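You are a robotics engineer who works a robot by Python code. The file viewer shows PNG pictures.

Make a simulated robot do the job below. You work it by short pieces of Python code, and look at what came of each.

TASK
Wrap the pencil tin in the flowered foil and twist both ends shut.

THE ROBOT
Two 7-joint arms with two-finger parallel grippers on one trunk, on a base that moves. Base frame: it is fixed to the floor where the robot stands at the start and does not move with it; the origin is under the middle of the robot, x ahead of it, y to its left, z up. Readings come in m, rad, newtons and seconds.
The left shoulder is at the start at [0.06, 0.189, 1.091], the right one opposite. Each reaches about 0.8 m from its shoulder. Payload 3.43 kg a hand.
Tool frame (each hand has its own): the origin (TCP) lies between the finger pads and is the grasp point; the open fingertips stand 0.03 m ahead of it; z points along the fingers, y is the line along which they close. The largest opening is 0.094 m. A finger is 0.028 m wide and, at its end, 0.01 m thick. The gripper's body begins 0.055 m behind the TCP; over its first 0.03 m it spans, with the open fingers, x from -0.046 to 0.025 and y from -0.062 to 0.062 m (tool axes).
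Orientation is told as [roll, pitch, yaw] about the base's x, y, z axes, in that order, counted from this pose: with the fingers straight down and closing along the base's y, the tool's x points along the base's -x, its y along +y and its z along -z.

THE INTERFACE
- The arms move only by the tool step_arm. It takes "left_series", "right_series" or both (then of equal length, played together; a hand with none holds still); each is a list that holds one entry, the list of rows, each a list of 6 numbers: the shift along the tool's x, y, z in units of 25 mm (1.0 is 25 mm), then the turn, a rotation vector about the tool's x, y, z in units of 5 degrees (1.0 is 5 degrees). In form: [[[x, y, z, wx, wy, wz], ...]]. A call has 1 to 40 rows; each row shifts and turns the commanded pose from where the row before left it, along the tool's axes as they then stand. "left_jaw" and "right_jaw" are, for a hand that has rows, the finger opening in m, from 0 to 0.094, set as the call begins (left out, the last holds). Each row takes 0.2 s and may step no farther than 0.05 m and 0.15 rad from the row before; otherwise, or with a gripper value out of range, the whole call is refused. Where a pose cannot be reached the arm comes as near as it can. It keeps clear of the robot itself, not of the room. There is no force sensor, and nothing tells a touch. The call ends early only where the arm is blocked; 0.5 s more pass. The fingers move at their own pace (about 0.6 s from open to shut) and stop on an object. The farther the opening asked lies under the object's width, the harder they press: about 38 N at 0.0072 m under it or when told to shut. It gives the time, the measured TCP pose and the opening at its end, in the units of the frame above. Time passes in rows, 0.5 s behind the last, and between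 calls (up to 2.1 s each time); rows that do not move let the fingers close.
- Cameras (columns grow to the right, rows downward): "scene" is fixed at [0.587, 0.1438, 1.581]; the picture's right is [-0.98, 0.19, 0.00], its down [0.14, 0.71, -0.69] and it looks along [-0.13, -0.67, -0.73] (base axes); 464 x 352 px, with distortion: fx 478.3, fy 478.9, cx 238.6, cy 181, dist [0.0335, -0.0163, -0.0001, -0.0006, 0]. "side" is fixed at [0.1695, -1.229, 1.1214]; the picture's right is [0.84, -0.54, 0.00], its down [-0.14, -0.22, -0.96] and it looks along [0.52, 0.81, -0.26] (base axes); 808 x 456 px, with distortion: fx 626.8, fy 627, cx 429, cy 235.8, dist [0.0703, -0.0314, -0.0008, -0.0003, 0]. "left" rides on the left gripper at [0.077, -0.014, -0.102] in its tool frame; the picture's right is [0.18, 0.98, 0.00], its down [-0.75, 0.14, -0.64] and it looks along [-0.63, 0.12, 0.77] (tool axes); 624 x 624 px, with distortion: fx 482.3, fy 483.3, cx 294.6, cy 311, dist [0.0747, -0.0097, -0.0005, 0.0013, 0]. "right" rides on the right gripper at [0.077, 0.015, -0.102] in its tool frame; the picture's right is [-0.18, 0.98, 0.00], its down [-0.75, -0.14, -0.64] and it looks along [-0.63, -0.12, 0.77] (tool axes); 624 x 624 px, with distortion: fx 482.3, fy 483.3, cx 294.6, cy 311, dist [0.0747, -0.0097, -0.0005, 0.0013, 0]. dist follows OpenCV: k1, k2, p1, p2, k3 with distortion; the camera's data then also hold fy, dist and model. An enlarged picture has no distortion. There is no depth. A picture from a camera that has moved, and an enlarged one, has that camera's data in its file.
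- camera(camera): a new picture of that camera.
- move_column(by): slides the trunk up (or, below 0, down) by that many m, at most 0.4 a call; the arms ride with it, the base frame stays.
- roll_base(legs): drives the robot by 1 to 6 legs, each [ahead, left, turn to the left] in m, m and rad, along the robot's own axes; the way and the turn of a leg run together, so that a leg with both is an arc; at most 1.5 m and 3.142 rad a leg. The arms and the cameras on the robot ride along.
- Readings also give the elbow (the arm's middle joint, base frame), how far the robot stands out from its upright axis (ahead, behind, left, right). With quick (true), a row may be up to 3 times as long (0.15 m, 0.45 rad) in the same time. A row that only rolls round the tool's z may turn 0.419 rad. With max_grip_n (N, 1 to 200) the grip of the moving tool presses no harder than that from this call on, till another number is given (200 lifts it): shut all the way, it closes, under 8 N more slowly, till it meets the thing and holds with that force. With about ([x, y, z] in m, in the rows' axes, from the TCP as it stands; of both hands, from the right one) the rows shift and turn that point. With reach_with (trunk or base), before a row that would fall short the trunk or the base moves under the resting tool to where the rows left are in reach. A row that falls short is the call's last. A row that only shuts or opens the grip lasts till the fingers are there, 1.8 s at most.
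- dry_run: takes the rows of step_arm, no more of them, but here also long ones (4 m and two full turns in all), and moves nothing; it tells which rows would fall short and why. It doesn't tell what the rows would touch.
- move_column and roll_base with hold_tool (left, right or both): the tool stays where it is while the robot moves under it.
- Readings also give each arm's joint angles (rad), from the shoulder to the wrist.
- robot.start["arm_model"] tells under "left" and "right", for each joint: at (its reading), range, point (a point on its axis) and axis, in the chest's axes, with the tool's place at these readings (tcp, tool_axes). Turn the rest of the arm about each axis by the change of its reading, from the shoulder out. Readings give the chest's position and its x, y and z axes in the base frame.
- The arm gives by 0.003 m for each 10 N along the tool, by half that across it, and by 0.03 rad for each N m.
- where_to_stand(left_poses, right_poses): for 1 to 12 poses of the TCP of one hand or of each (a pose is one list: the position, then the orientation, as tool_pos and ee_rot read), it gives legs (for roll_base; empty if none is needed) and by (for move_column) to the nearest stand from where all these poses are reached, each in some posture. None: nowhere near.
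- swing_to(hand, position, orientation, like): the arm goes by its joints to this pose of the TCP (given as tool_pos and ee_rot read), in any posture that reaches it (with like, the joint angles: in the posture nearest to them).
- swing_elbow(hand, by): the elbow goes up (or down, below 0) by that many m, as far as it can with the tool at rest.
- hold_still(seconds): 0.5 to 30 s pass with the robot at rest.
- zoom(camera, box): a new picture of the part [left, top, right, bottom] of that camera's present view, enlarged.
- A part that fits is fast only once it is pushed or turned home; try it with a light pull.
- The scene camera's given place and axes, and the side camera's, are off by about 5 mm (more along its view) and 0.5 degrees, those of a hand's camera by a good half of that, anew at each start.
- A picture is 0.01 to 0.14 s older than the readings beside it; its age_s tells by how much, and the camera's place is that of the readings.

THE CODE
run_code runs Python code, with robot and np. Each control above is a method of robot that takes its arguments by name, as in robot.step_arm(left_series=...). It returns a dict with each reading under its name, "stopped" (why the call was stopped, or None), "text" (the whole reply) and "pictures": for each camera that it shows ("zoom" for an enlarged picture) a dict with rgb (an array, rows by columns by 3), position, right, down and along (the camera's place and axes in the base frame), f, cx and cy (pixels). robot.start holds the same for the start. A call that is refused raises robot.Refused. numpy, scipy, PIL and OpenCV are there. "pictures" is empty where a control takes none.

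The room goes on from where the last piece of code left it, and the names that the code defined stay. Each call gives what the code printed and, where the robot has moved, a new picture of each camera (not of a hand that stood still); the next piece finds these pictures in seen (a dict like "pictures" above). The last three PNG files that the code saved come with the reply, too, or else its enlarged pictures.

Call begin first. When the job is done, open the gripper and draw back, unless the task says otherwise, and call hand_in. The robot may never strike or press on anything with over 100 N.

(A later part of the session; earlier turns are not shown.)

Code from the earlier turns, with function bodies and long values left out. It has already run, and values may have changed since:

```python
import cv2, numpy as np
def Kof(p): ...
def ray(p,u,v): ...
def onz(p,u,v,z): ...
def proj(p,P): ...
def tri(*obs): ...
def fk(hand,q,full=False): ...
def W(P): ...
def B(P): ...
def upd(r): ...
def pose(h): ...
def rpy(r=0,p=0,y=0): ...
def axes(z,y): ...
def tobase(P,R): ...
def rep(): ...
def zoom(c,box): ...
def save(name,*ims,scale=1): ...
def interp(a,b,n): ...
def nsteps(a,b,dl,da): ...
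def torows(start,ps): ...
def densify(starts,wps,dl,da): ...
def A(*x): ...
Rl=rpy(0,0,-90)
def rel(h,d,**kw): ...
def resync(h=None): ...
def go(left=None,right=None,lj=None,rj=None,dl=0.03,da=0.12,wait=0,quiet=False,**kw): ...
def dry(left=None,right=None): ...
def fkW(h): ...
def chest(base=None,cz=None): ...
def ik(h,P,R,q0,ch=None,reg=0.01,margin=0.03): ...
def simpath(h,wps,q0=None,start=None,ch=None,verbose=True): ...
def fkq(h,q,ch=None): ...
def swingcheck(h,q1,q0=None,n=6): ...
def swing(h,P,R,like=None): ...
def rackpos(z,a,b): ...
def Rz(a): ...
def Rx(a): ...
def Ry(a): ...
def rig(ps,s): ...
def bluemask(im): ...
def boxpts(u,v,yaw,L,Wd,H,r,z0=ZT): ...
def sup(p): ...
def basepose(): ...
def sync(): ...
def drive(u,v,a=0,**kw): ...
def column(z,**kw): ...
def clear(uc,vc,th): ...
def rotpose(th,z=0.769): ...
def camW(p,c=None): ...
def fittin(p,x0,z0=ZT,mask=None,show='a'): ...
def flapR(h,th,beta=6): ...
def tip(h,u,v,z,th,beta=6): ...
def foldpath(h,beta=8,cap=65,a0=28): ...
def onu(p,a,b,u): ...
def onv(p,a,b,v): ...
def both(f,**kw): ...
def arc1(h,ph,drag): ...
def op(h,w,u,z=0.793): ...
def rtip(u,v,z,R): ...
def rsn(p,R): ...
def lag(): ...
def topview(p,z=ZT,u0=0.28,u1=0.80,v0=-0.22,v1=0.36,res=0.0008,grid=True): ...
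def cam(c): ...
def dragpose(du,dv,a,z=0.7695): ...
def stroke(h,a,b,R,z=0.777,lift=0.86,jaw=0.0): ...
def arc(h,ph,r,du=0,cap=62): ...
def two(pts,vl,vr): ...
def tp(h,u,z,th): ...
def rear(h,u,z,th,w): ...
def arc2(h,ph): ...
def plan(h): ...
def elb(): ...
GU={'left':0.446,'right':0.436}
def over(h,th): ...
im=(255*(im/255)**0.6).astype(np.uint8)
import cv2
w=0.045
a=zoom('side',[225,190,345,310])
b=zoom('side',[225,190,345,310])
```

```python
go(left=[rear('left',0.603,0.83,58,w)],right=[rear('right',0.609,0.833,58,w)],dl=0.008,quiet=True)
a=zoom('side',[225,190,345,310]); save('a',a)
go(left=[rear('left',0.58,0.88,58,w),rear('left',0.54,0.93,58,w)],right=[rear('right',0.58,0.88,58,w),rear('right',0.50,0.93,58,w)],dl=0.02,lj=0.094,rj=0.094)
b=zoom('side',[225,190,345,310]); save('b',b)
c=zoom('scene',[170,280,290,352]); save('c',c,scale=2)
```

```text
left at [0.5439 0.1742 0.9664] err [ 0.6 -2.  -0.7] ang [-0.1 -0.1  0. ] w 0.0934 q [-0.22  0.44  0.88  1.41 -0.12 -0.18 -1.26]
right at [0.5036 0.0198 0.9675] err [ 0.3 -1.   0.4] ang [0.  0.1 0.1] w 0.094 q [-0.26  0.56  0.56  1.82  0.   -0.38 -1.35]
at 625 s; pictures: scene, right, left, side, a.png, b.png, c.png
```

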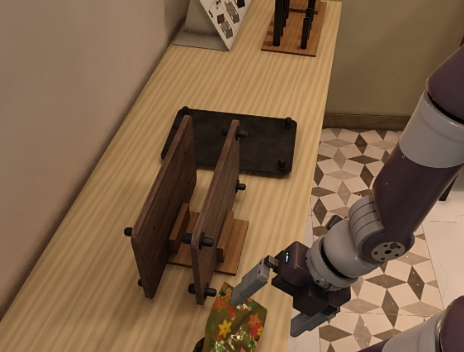

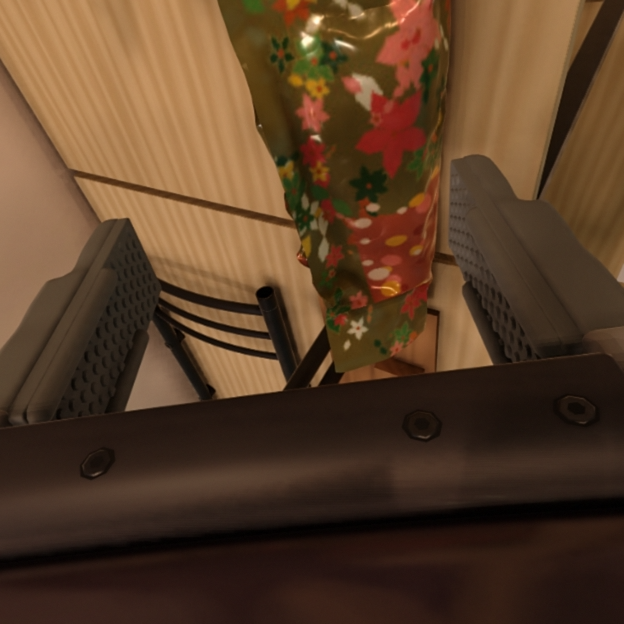

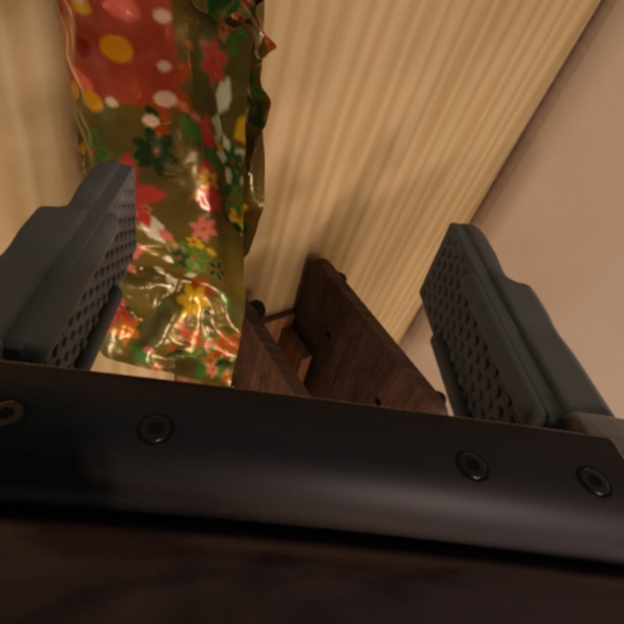

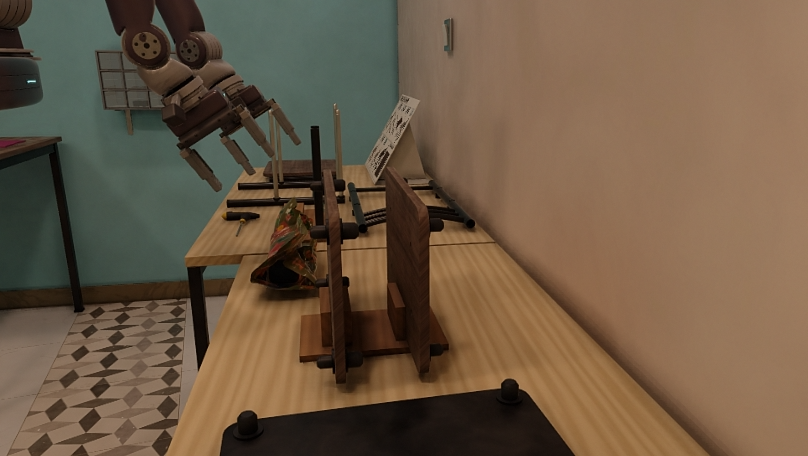

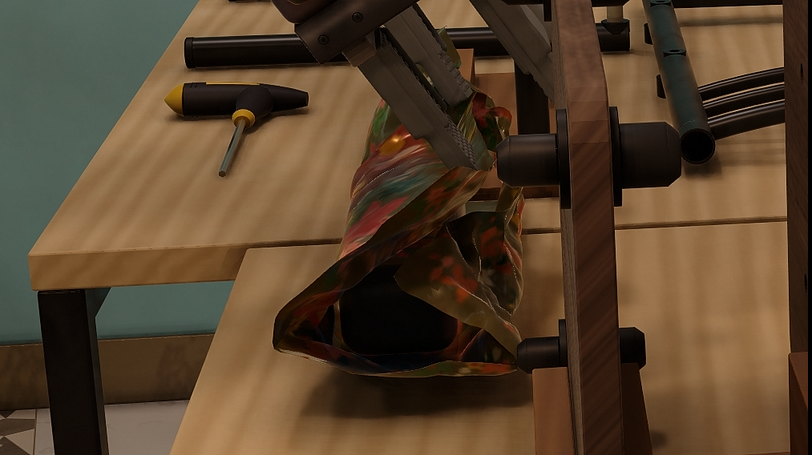

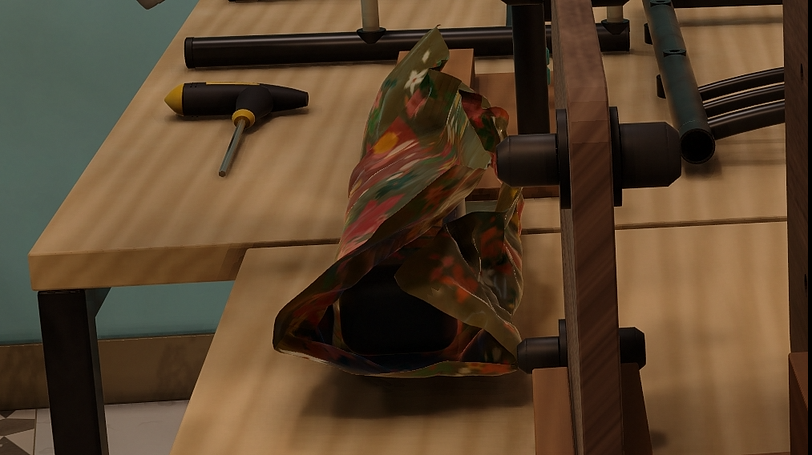

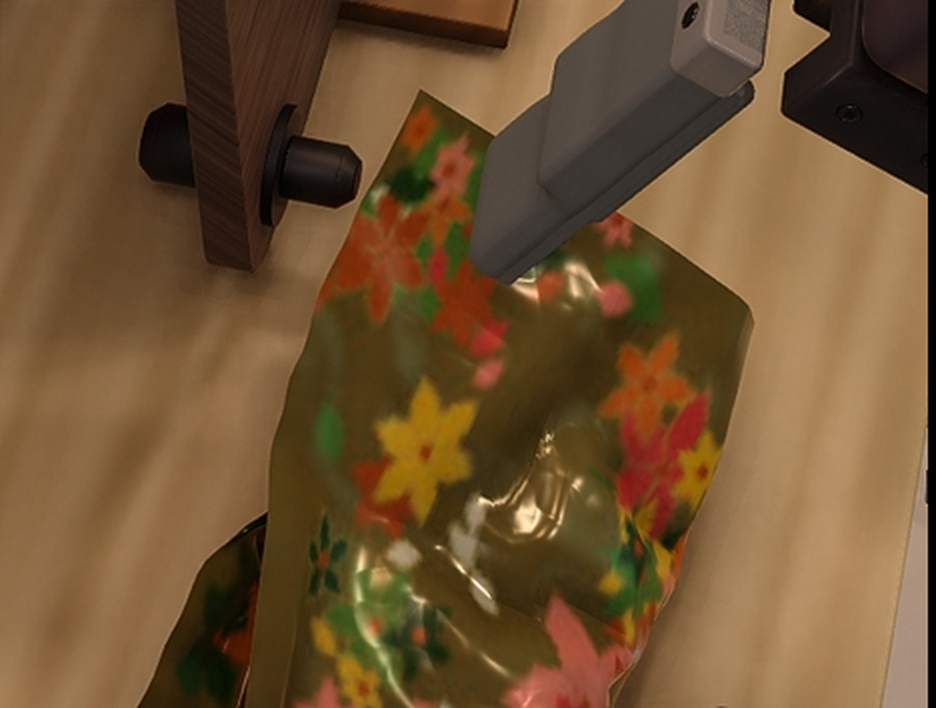

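```python
go(right=[tip('right',0.44,-0.10,1.0,55,8),tip('right',0.36,-0.22,1.02,50,8)],left=[tip('left',0.48,0.2,1.0,56,8),tip('left',0.42,0.24,1.02,55,8)],rj=0.06,quiet=True)
def far(u,v,z,th,w=0.094,h='left'):
    t=np.radians(th); return tip(h,u-w/2*np.sin(t),v,z-w/2*np.cos(t),th,0)
for b in ((0.085,0.0,0),(0.085,0.06,0)):
  for cz in (1.15,1.19,1.23):
    ch=chest(b,cz)
    for th in (90,105,110):
        P,R=far(0.63,0.13,0.785,th)
        q,e=ik('left',P,R,A(-0.3,1.1,0.4,1.1,0,0.6,-1.3),ch=ch); print(b,cz,th,q.round(2),round(e,4))
```

```text
(0.085, 0.0, 0) 1.15 90 [-0.14  0.9   0.48  1.28 -0.    0.48 -1.43] 0.0
(0.085, 0.0, 0) 1.15 105 [-0.12  1.19  0.14  1.14  0.04  0.93 -1.48] 0.0002
(0.085, 0.0, 0) 1.15 110 [-0.11  1.44 -0.38  1.45  0.05  0.93 -1.49] 0.0198
(0.085, 0.0, 0) 1.19 90 [-0.14  1.02  0.48  1.2  -0.    0.44 -1.43] 0.0002
(0.085, 0.0, 0) 1.19 105 [-0.12  1.24  0.28  0.96  0.04  0.93 -1.48] 0.0
(0.085, 0.0, 0) 1.19 110 [-0.11  1.56 -0.39  1.35  0.05  0.93 -1.49] 0.0162
(0.085, 0.0, 0) 1.23 90 [-0.14  1.15  0.47  1.11 -0.    0.42 -1.43] 0.0
(0.085, 0.0, 0) 1.23 105 [-0.12  1.38  0.25  0.86  0.04  0.92 -1.48] 0.0
(0.085, 0.0, 0) 1.23 110 [-0.11  1.7  -0.42  1.24  0.05  0.93 -1.49] 0.0152
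(0.085, 0.06, 0) 1.15 90 [-0.27  0.94  0.45  1.23 -0.    0.52 -1.3 ] 0.0
(0.085, 0.06, 0) 1.15 105 [-0.23  1.38 -0.21  1.3   0.07  0.93 -1.39] 0.0024
(0.085, 0.06, 0) 1.15 110 [-0.23  1.46 -0.41  1.44  0.09  0.93 -1.41] 0.0243
(0.085, 0.06, 0) 1.19 90 [-0.27  1.06  0.45  1.15 -0.    0.48 -1.3 ] 0.0
(0.085, 0.06, 0) 1.19 105 [-0.23  1.41 -0.05  1.1   0.07  0.93 -1.39] 0.0002
(0.085, 0.06, 0) 1.19 110 [-0.23  1.59 -0.42  1.32  0.09  0.93 -1.41] 0.0207
(0.085, 0.06, 0) 1.23 90 [-0.27  1.19  0.43  1.06 -0.    0.46 -1.3 ] 0.0
(0.085, 0.06, 0) 1.23 105 [-0.23  1.52 -0.02  0.96  0.07  0.93 -1.39] 0.0002
(0.085, 0.06, 0) 1.23 110 [-0.23  1.71 -0.42  1.2   0.09  0.93 -1.41] 0.0201
at 627 s; pictures: scene, right, left, side
```

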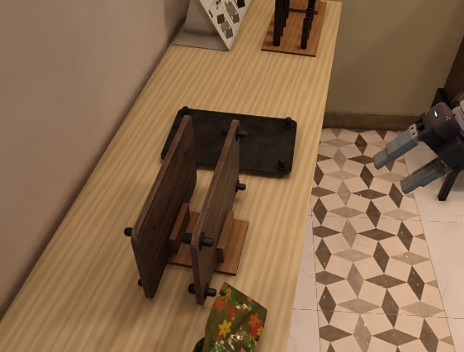

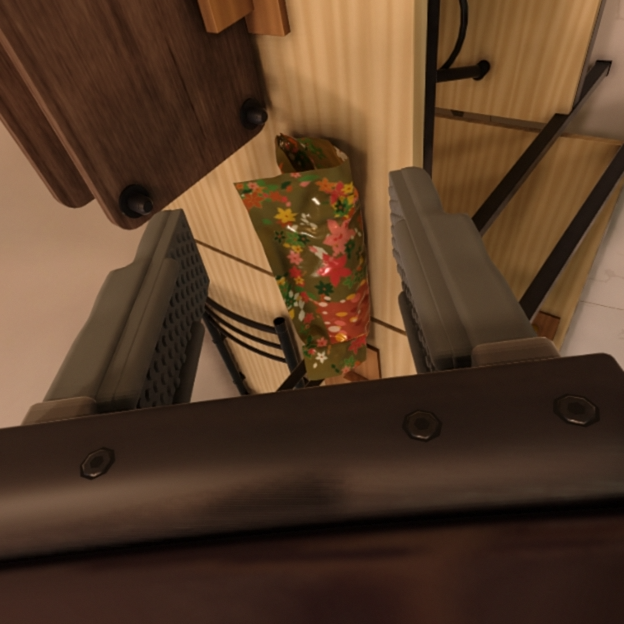

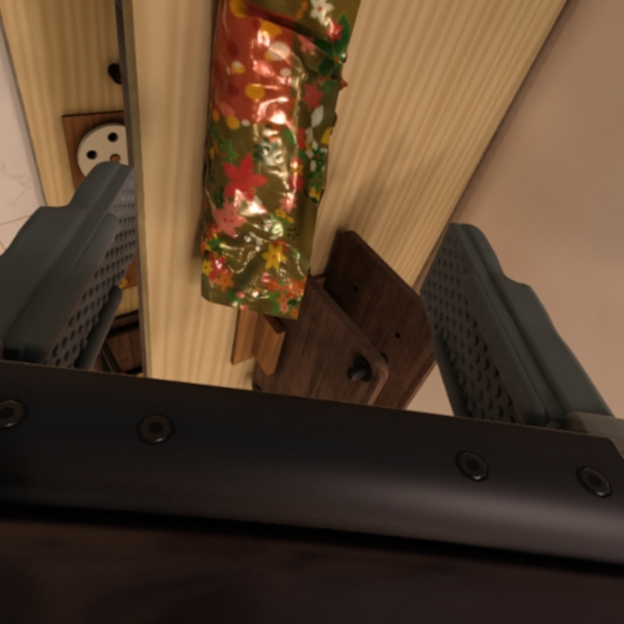

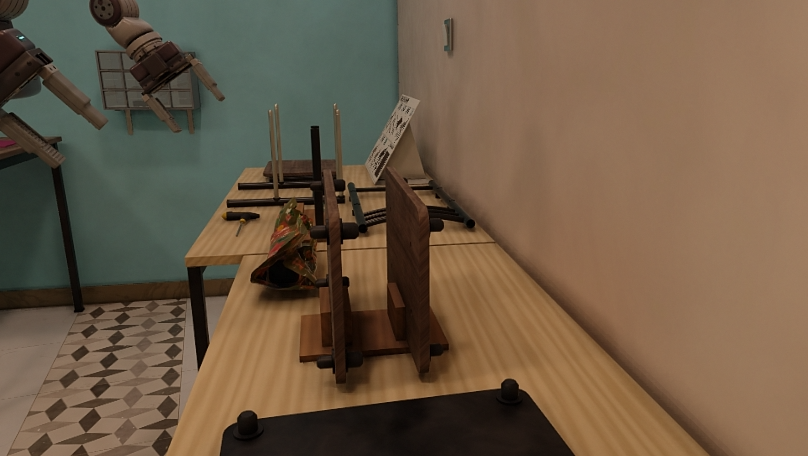

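```python
drive(0.085,0.0,0); column(1.19); rep()
q0,e=ik('left',A(0.52,0.13,1.0),Rl,A(-0.15,0.4,0.4,1.8,0,0.5,-1.4)); print(q0,e)
swingcheck('left',q0,n=4)
swing('left',A(0.52,0.13,1.0),Rl,like=q0)
wp=[(A(0.60,0.13,0.96),Rl),(A(0.625,0.15,0.93),flapR('left',97,0))]
d=dry(left=wp); print(d['text'][:400])
```

```text
base [ 0.0885 -0.0043 -0.005 ] None
chest 1.1916 None
left P [0.4737 0.146  0.9934] z [ 0.568 -0.14  -0.811] y [0.819 0.001 0.573] w 0.0934 q [-0.06 -0.11  1.02  2.06 -0.25 -0.46 -1.3 ]
right P [ 0.4115 -0.3231  0.9921] z [ 0.637  0.135 -0.759] y [-0.766  0.004 -0.643] w 0.0599 q [ 0.88  0.22  0.66  2.28 -1.06 -0.72 -1.44]
base W [ 0.0884 -0.0041] -0.005 chest z 1.1916 out [0.452, 0.251, 0.266, 0.44] stopped None t 630.2
[-0.1551  0.4355  0.3908  1.7692 -0.0007  0.5466 -1.4142] 0.00015454800943859727
  tip [0.491 0.143 0.97 ] cam [0.426 0.26  1.063] wrist [0.357 0.176 1.16 ] elbow [0.276 0.181 1.42 ]
  tip [0.506 0.15  0.963] cam [0.452 0.259 1.073] wrist [0.401 0.168 1.173] elbow [0.296 0.176 1.424]
  tip [0.516 0.15  0.961] cam [0.477 0.254 1.082] wrist [0.443 0.157 1.184] elbow [0.315 0.171 1.425]
  tip [0.52  0.143 0.963] cam [0.5   0.244 1.091] wrist [0.483 0.144 1.195] elbow [0.334 0.164 1.423]
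  tip [0.52 0.13 0.97] cam [0.52 0.23 1.1 ] wrist [0.52  0.13  1.205] elbow [0.352 0.157 1.418]
left swung; err [-0.8 -0.9  1.2] 0.4 q [-0.16  0.34  0.61  1.63 -0.01  0.56 -1.4 ] None
every row is in reach
every row is in reach
at 632 s; pictures: scene, right, left, side
```

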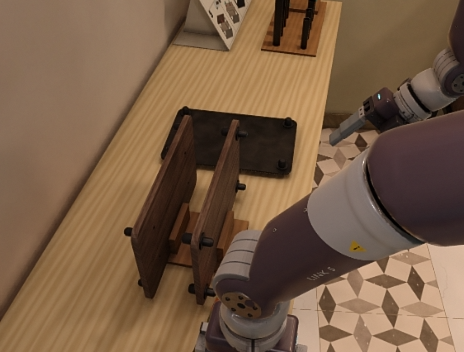

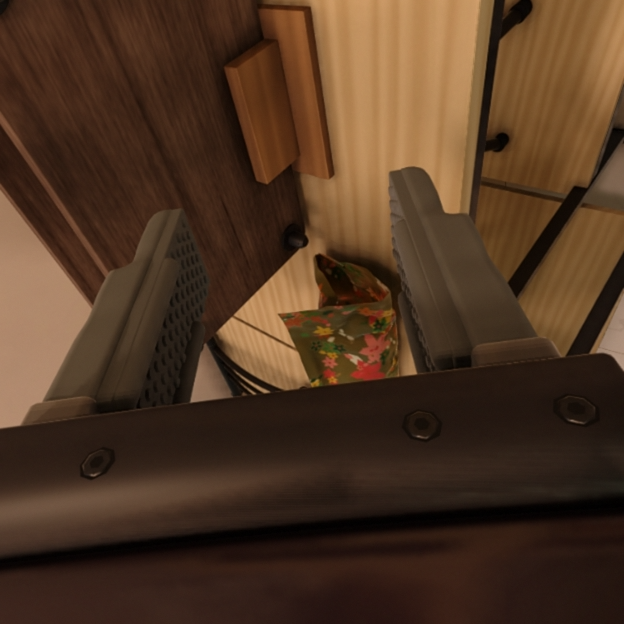

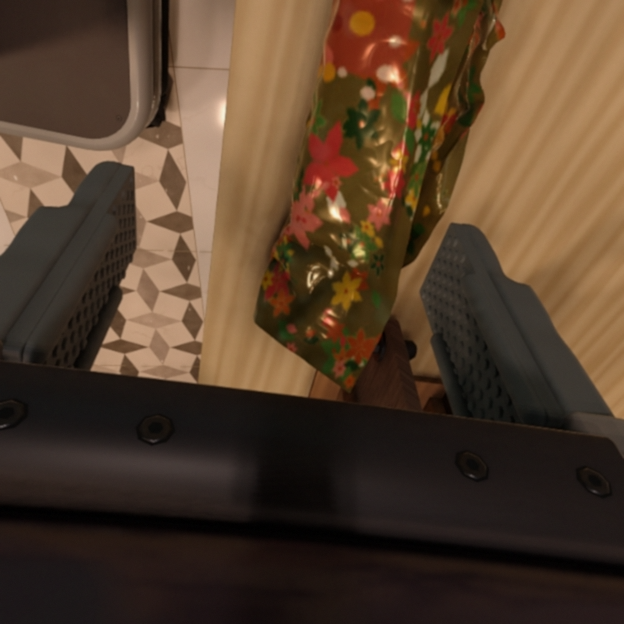

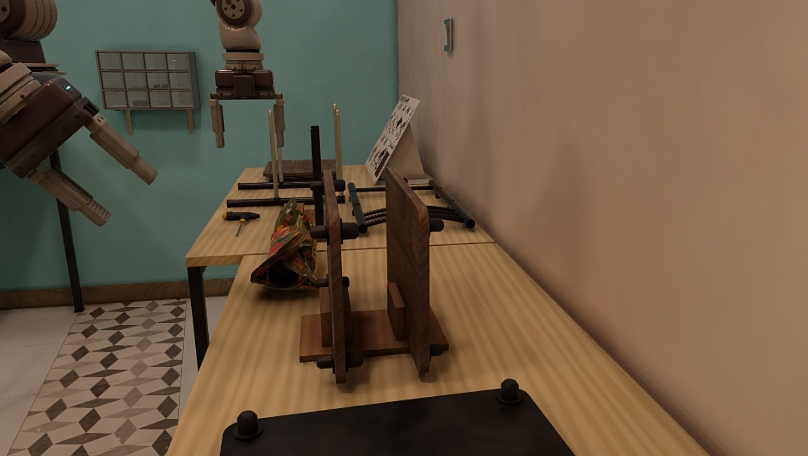

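```python
lA=cam('left')
go(left=wp)
lB=cam('left')
def br(p,g=0.65): return (255*(p['rgb']/255.)**g).astype(np.uint8)
save('a',br(lB),scale=2)
```

```text
left at [0.6247 0.1497 0.9317] err [-0.3 -0.3  1.7] ang [-0.1  0.2 -0. ] w 0.0934 q [-0.07  0.91  0.4   1.05  0.01  0.91 -1.51]
at 634 s; pictures: scene, left, side, a.png
```

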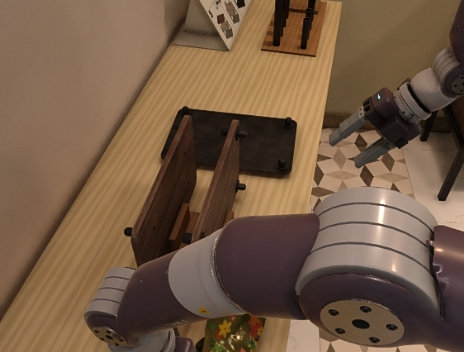

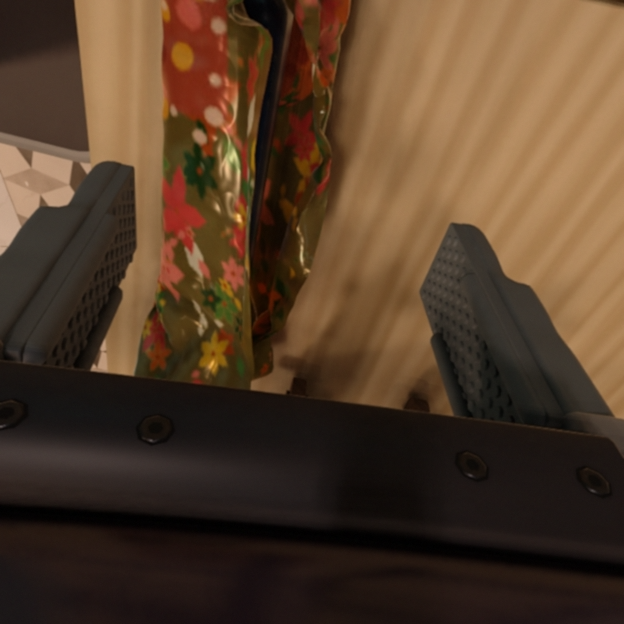

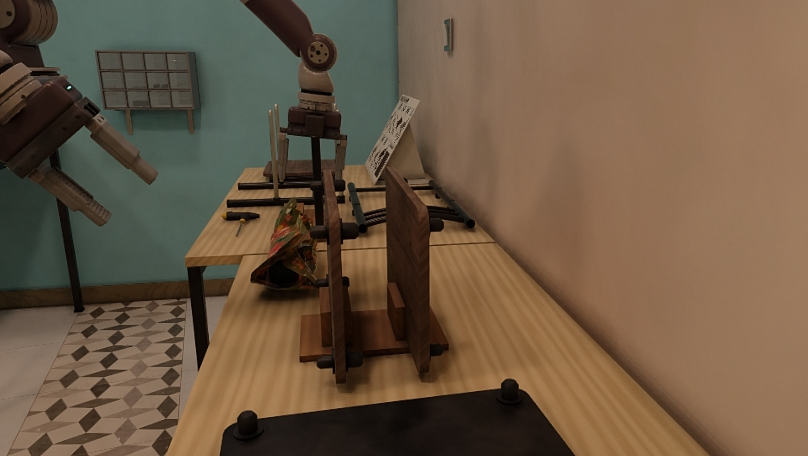

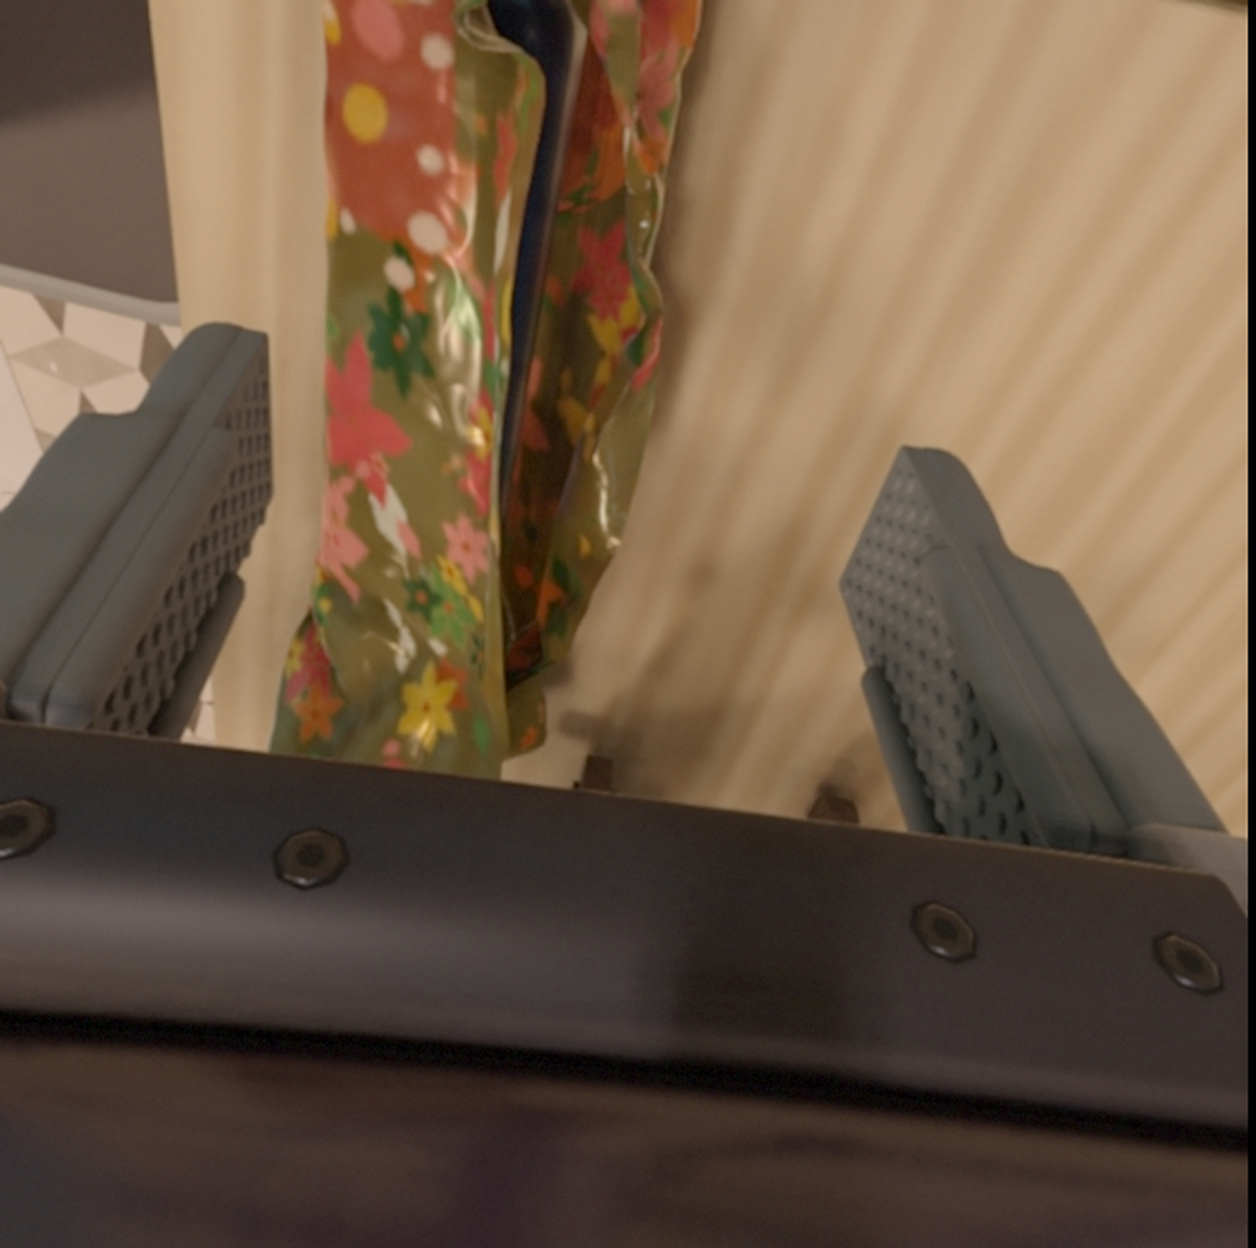

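```python
for name,pts in (('f2',[(270,40),(255,130),(250,200),(250,280),(252,350)]),('f1',[(345,20),(328,100),(331,170),(310,260),(288,310)])):
    for z in ((0.82,0.84) if name=='f2' else (0.78,0.80)):
        print(name,z,[onz(lB,x,y,z)[:2].round(3).tolist() for x,y in pts])
for z in (0.82,0.84): print('A f2',z,[onz(lA,x,y,z)[:2].round(3).tolist() for x,y in [(470,30),(440,120),(410,200),(398,290)]])
for z in (0.78,0.80): print('A f1',z,[onz(lA,x,y,z)[:2].round(3).tolist() for x,y in [(505,30),(483,100),(462,160),(435,225)]])
```

```text
f2 0.82 [[0.597, 0.185], [0.596, 0.151], [0.598, 0.118], [0.604, 0.072], [0.612, 0.021]]
f2 0.84 [[0.599, 0.189], [0.598, 0.158], [0.6, 0.128], [0.606, 0.087], [0.613, 0.04]]
f1 0.78 [[0.623, 0.192], [0.624, 0.159], [0.634, 0.125], [0.635, 0.068], [0.629, 0.026]]
f1 0.8 [[0.623, 0.194], [0.624, 0.164], [0.633, 0.133], [0.634, 0.08], [0.628, 0.042]]
A f2 0.82 [[0.603, 0.175], [0.606, 0.132], [0.606, 0.083], [0.622, 0.015]]
A f2 0.84 [[0.596, 0.177], [0.598, 0.137], [0.599, 0.092], [0.614, 0.028]]
A f1 0.78 [[0.636, 0.174], [0.641, 0.137], [0.644, 0.1], [0.645, 0.05]]
A f1 0.8 [[0.628, 0.176], [0.633, 0.142], [0.636, 0.106], [0.637, 0.06]]
at 634 s; pictures: none, as the robot has not moved
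```

```python
def Rpk(th):  # camera toward the robot, fingers apart along v, pitch th from forward-horizontal
    t=np.radians(th); return axes(A(np.cos(t),0,-np.sin(t)),A(0,1,0))
def pk(u,v,z,th):
    R=Rpk(th); return (A(u,v,z)-0.03*R[:,2],R)
print(Rpk(90).round(2))
path=[pk(0.62,0.11,0.91,92),pk(0.662,0.11,0.87,90),pk(0.662,0.11,0.775,93),pk(0.62,0.11,0.775,101),pk(0.616,0.11,0.792,102),pk(0.599,0.11,0.798,103)]
simpath('left',path)
d=dry(left=path); print(d['text'][:400])
```

```text
[[-1.  0.  0.]
 [ 0.  1.  0.]
 [-0.  0. -1.]]
  [0.621 0.11  0.94 ] q [-0.16  0.82  0.44  1.14  0.01  0.78  0.16] err 0.0
  [0.662 0.11  0.9  ] q [-0.15  1.05  0.36  0.93 -0.    0.81  0.15] err 0.0
  [0.664 0.11  0.805] q [-0.15  1.42  0.25  0.67  0.01  0.86  0.14] err 0.0
  [0.626 0.11  0.804] q [-0.15  1.4   0.21  0.79  0.04  0.93  0.13] err 0.0001
  [0.622 0.11  0.821] q [-0.15  1.39  0.11  0.92  0.04  0.93  0.12] err 0.0001
  [0.606 0.11  0.827] q [-0.15  1.31  0.15  1.01  0.04  0.89  0.12] err 0.0
every row is in reach
every row is in reach
at 634 s; pictures: scene, side
```

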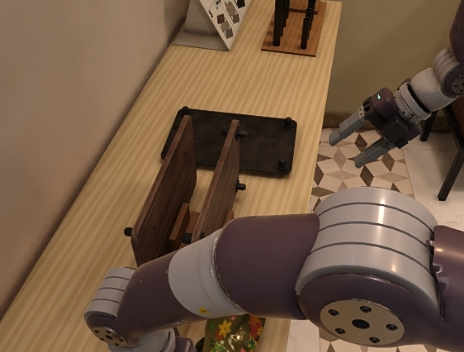

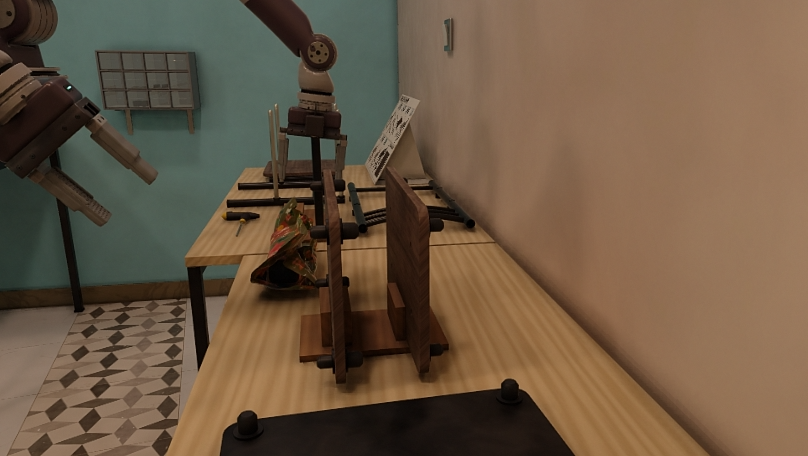

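```python
go(left=path[:2],quiet=True)
go(left=path[2:3],dl=0.015)
a=zoom('side',[225,190,345,310]); save('a',br(a))
```

```text
left at [0.6634 0.1091 0.8049] err [-0.2 -0.9 -0.1] ang [-0.1  0.2  0.1] w 0.0934 q [-0.15  1.41  0.25  0.68  0.01  0.86  0.14]
at 639 s; pictures: scene, left, side, a.png
```

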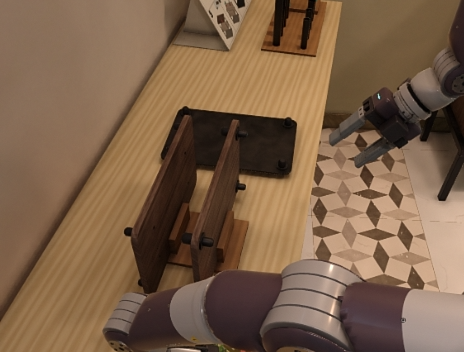

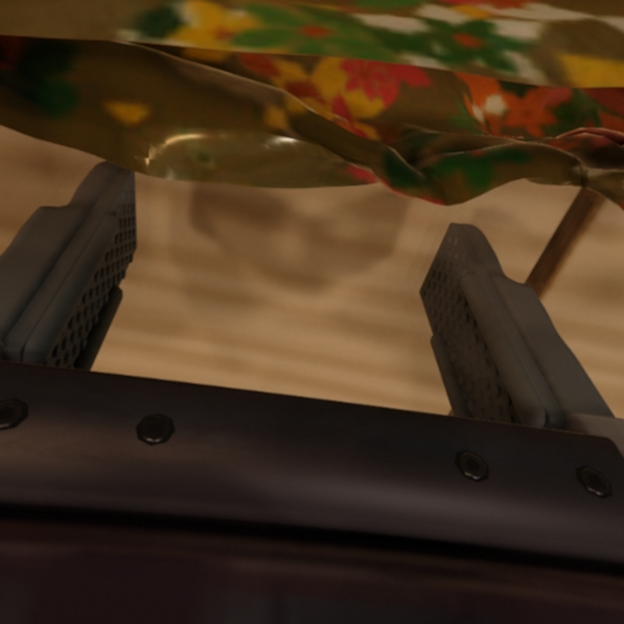

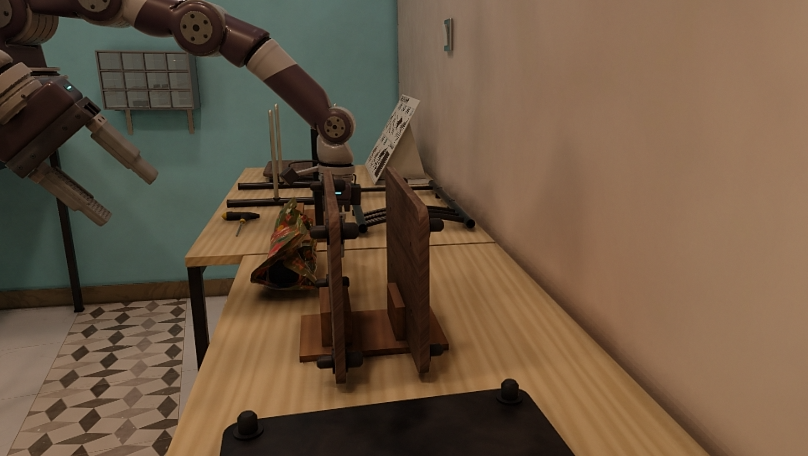

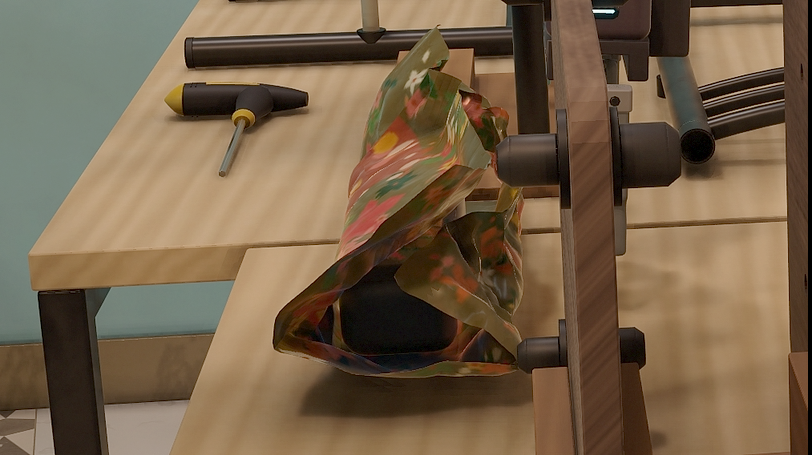

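```python
go(left=[pk(0.622,0.11,0.777,101)],dl=0.008)
a=zoom('side',[225,190,345,310]); save('a',br(a))
go(left=path[4:],dl=0.006)
b=zoom('side',[225,190,345,310]); save('b',br(b))
```

```text
left at [0.627  0.1094 0.806 ] err [-0.7 -0.6 -0.4] ang [ 0.2  0.  -0.1] w 0.0934 q [-0.15  1.4   0.19  0.81  0.03  0.93  0.13]
left at [0.6043 0.111  0.8273] err [-1.5  1.   0.1] ang [-0.1 -0.2  0. ] w 0.0934 q [-0.15  1.26  0.26  0.95  0.04  0.89  0.12]
at 643 s; pictures: scene, left, side, a.png, b.png
```

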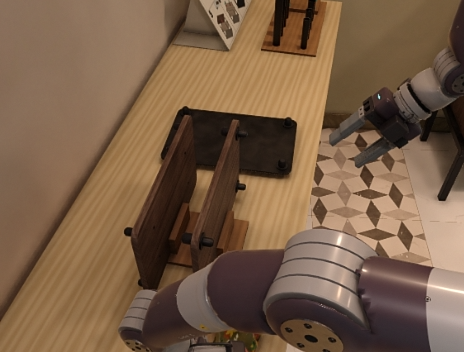

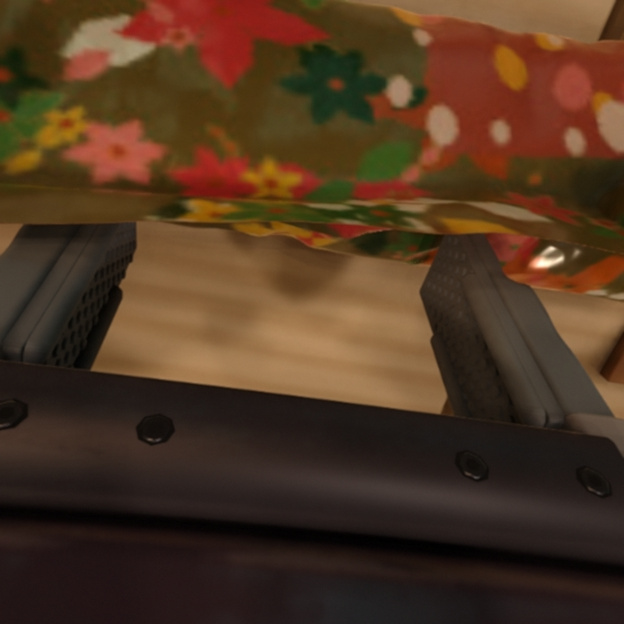

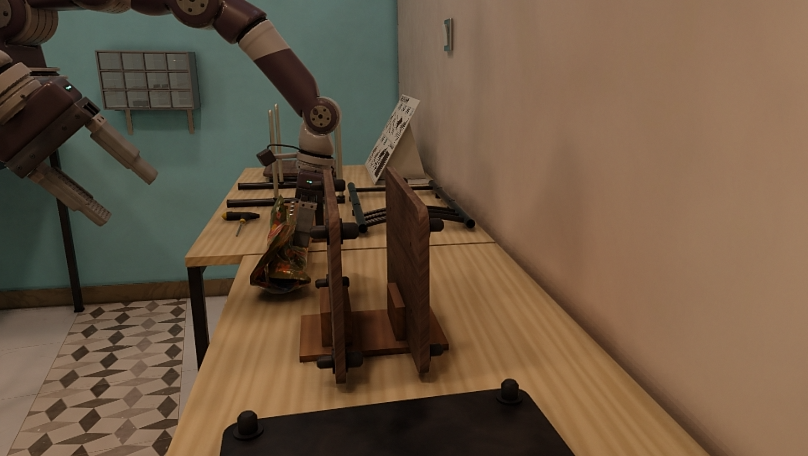

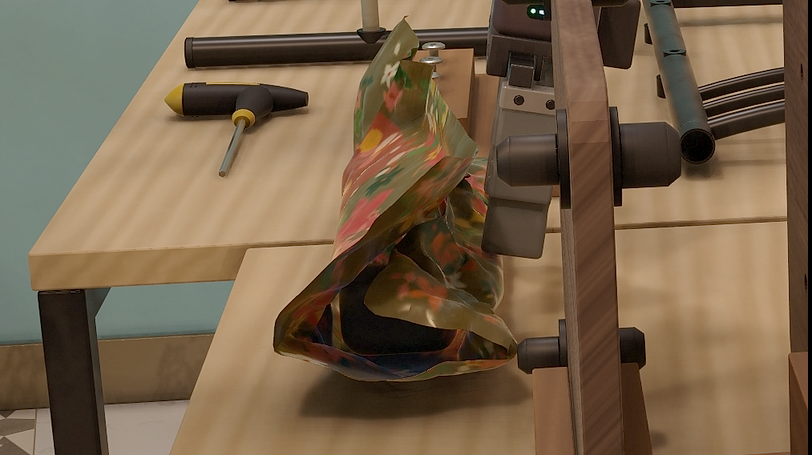

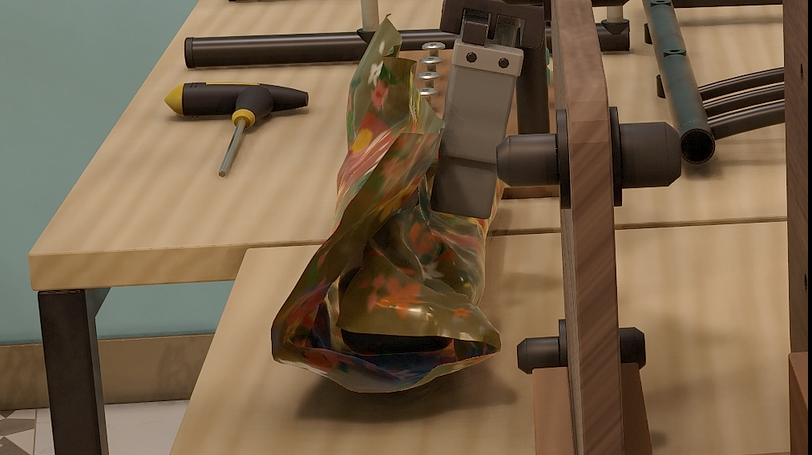

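```python
go(left=[pk(0.588,0.11,0.797,98),pk(0.581,0.11,0.7945,93)],dl=0.005,wait=2)
a=zoom('side',[225,190,345,310]); save('a',br(a))
go(left=[pk(0.59,0.11,0.815,95)],dl=0.008,quiet=True)
go(left=[pk(0.615,0.11,0.87,93)],dl=0.012)
b=zoom('side',[225,190,345,310]); save('b',br(b))
```

```text
left at [0.5817 0.1095 0.8245] err [-0.9 -0.5  0. ] ang [-0.3  0.2 -0. ] w 0.0934 q [-0.17  1.04  0.44  1.2   0.03  0.52  0.14]
left at [0.6164 0.1101 0.8996] err [-0.2  0.1 -0.4] ang [ 0.1  0.1 -0.1] w 0.0934 q [-0.16  0.94  0.35  1.18  0.01  0.71  0.15]
at 647 s; pictures: scene, left, side, a.png, b.png
```

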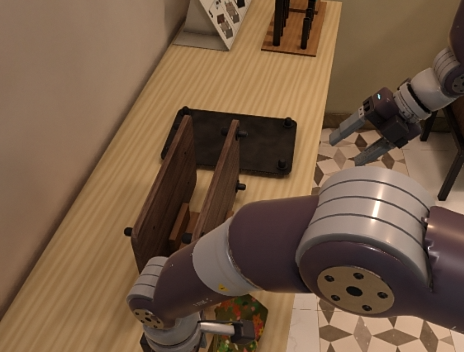

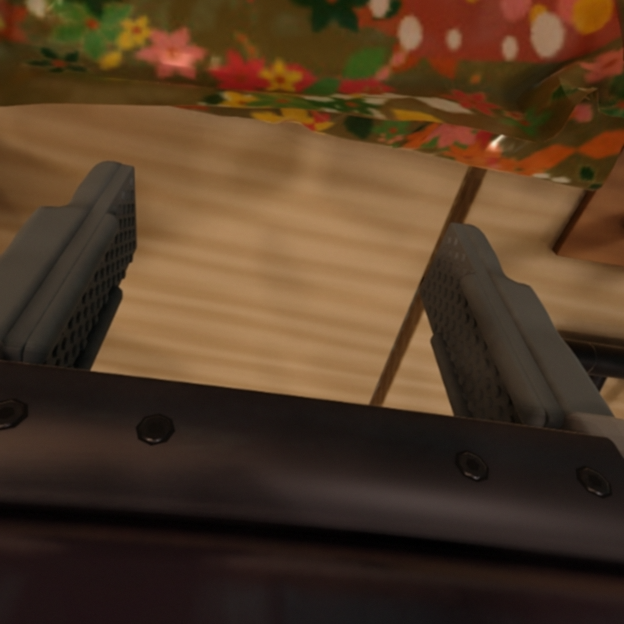

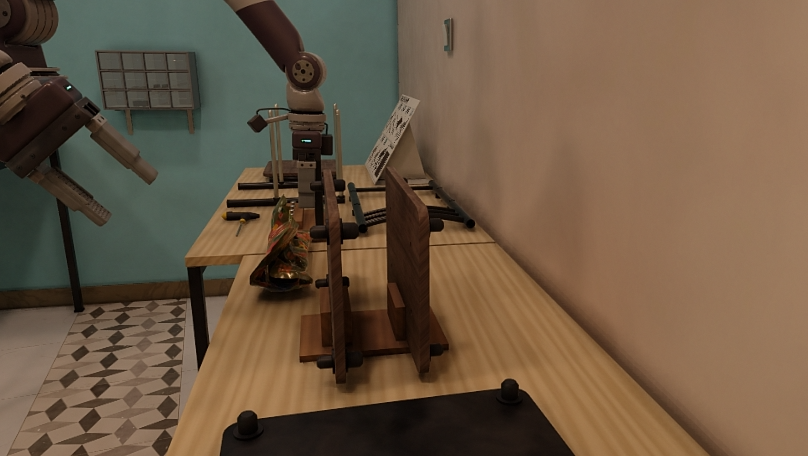

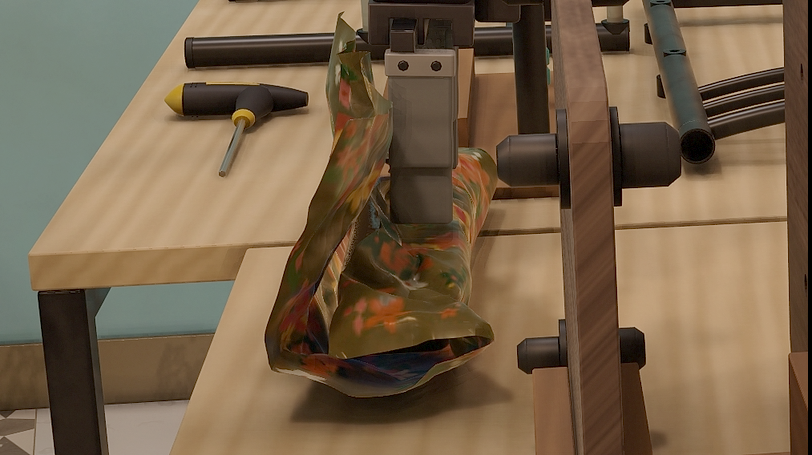

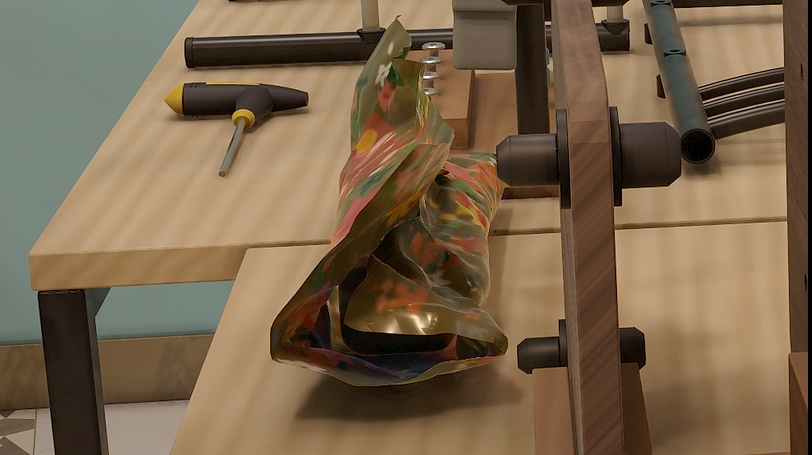

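```python
go(left=[pk(0.60,0.11,0.885,92),pk(0.545,0.11,0.885,90),pk(0.545,0.11,0.845,90)],quiet=True)
go(left=[pk(0.558,0.11,0.825,90),pk(0.57,0.11,0.808,90),pk(0.576,0.11,0.799,90)],dl=0.007,wait=2)
a=zoom('side',[225,190,345,310]); save('a',br(a))
```

```text
left at [0.5743 0.1103 0.8283] err [-1.7  0.3 -0.7] ang [-0.2 -0.2 -0.1] w 0.0934 q [-0.18  0.97  0.5   1.26  0.01  0.41  0.17]
at 651 s; pictures: scene, left, side, a.png
```

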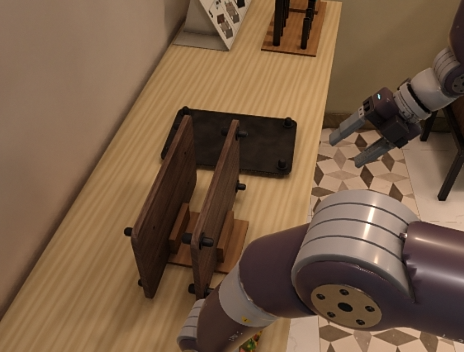

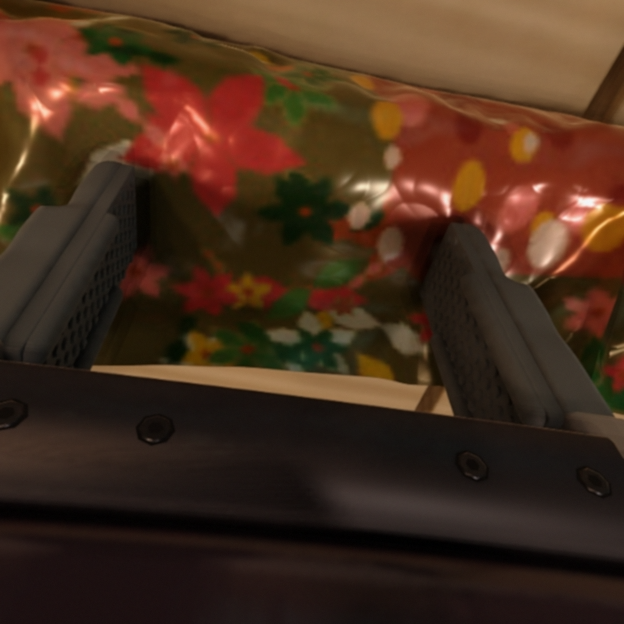

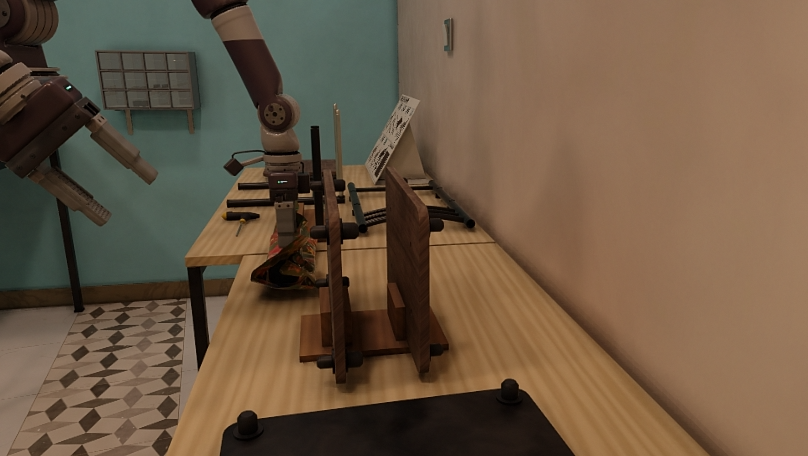

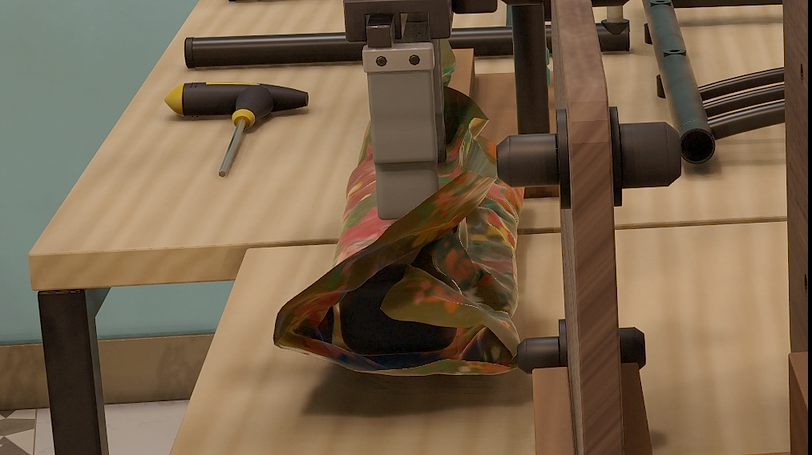

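```python
go(left=[pk(0.582,0.11,0.796,90),pk(0.595,0.11,0.796,92)],dl=0.005,wait=1)
a=zoom('side',[235,200,335,300]); save('a',br(a))
go(left=[pk(0.608,0.11,0.794,96)],dl=0.005,wait=1)
b=zoom('side',[235,200,335,300]); save('b',br(b))
```

```text
left at [0.5962 0.1098 0.8256] err [ 0.1 -0.2 -0.4] ang [-0.2 -0.2 -0.1] w 0.0934 q [-0.17  1.06  0.43  1.16  0.02  0.53  0.15]
left at [0.6092 0.1108 0.8236] err [-2.   0.8 -0.2] ang [ 0.1  0.1 -0.1] w 0.0934 q [-0.16  1.17  0.34  1.03  0.02  0.7   0.14]
at 654 s; pictures: scene, left, side, a.png, b.png
```

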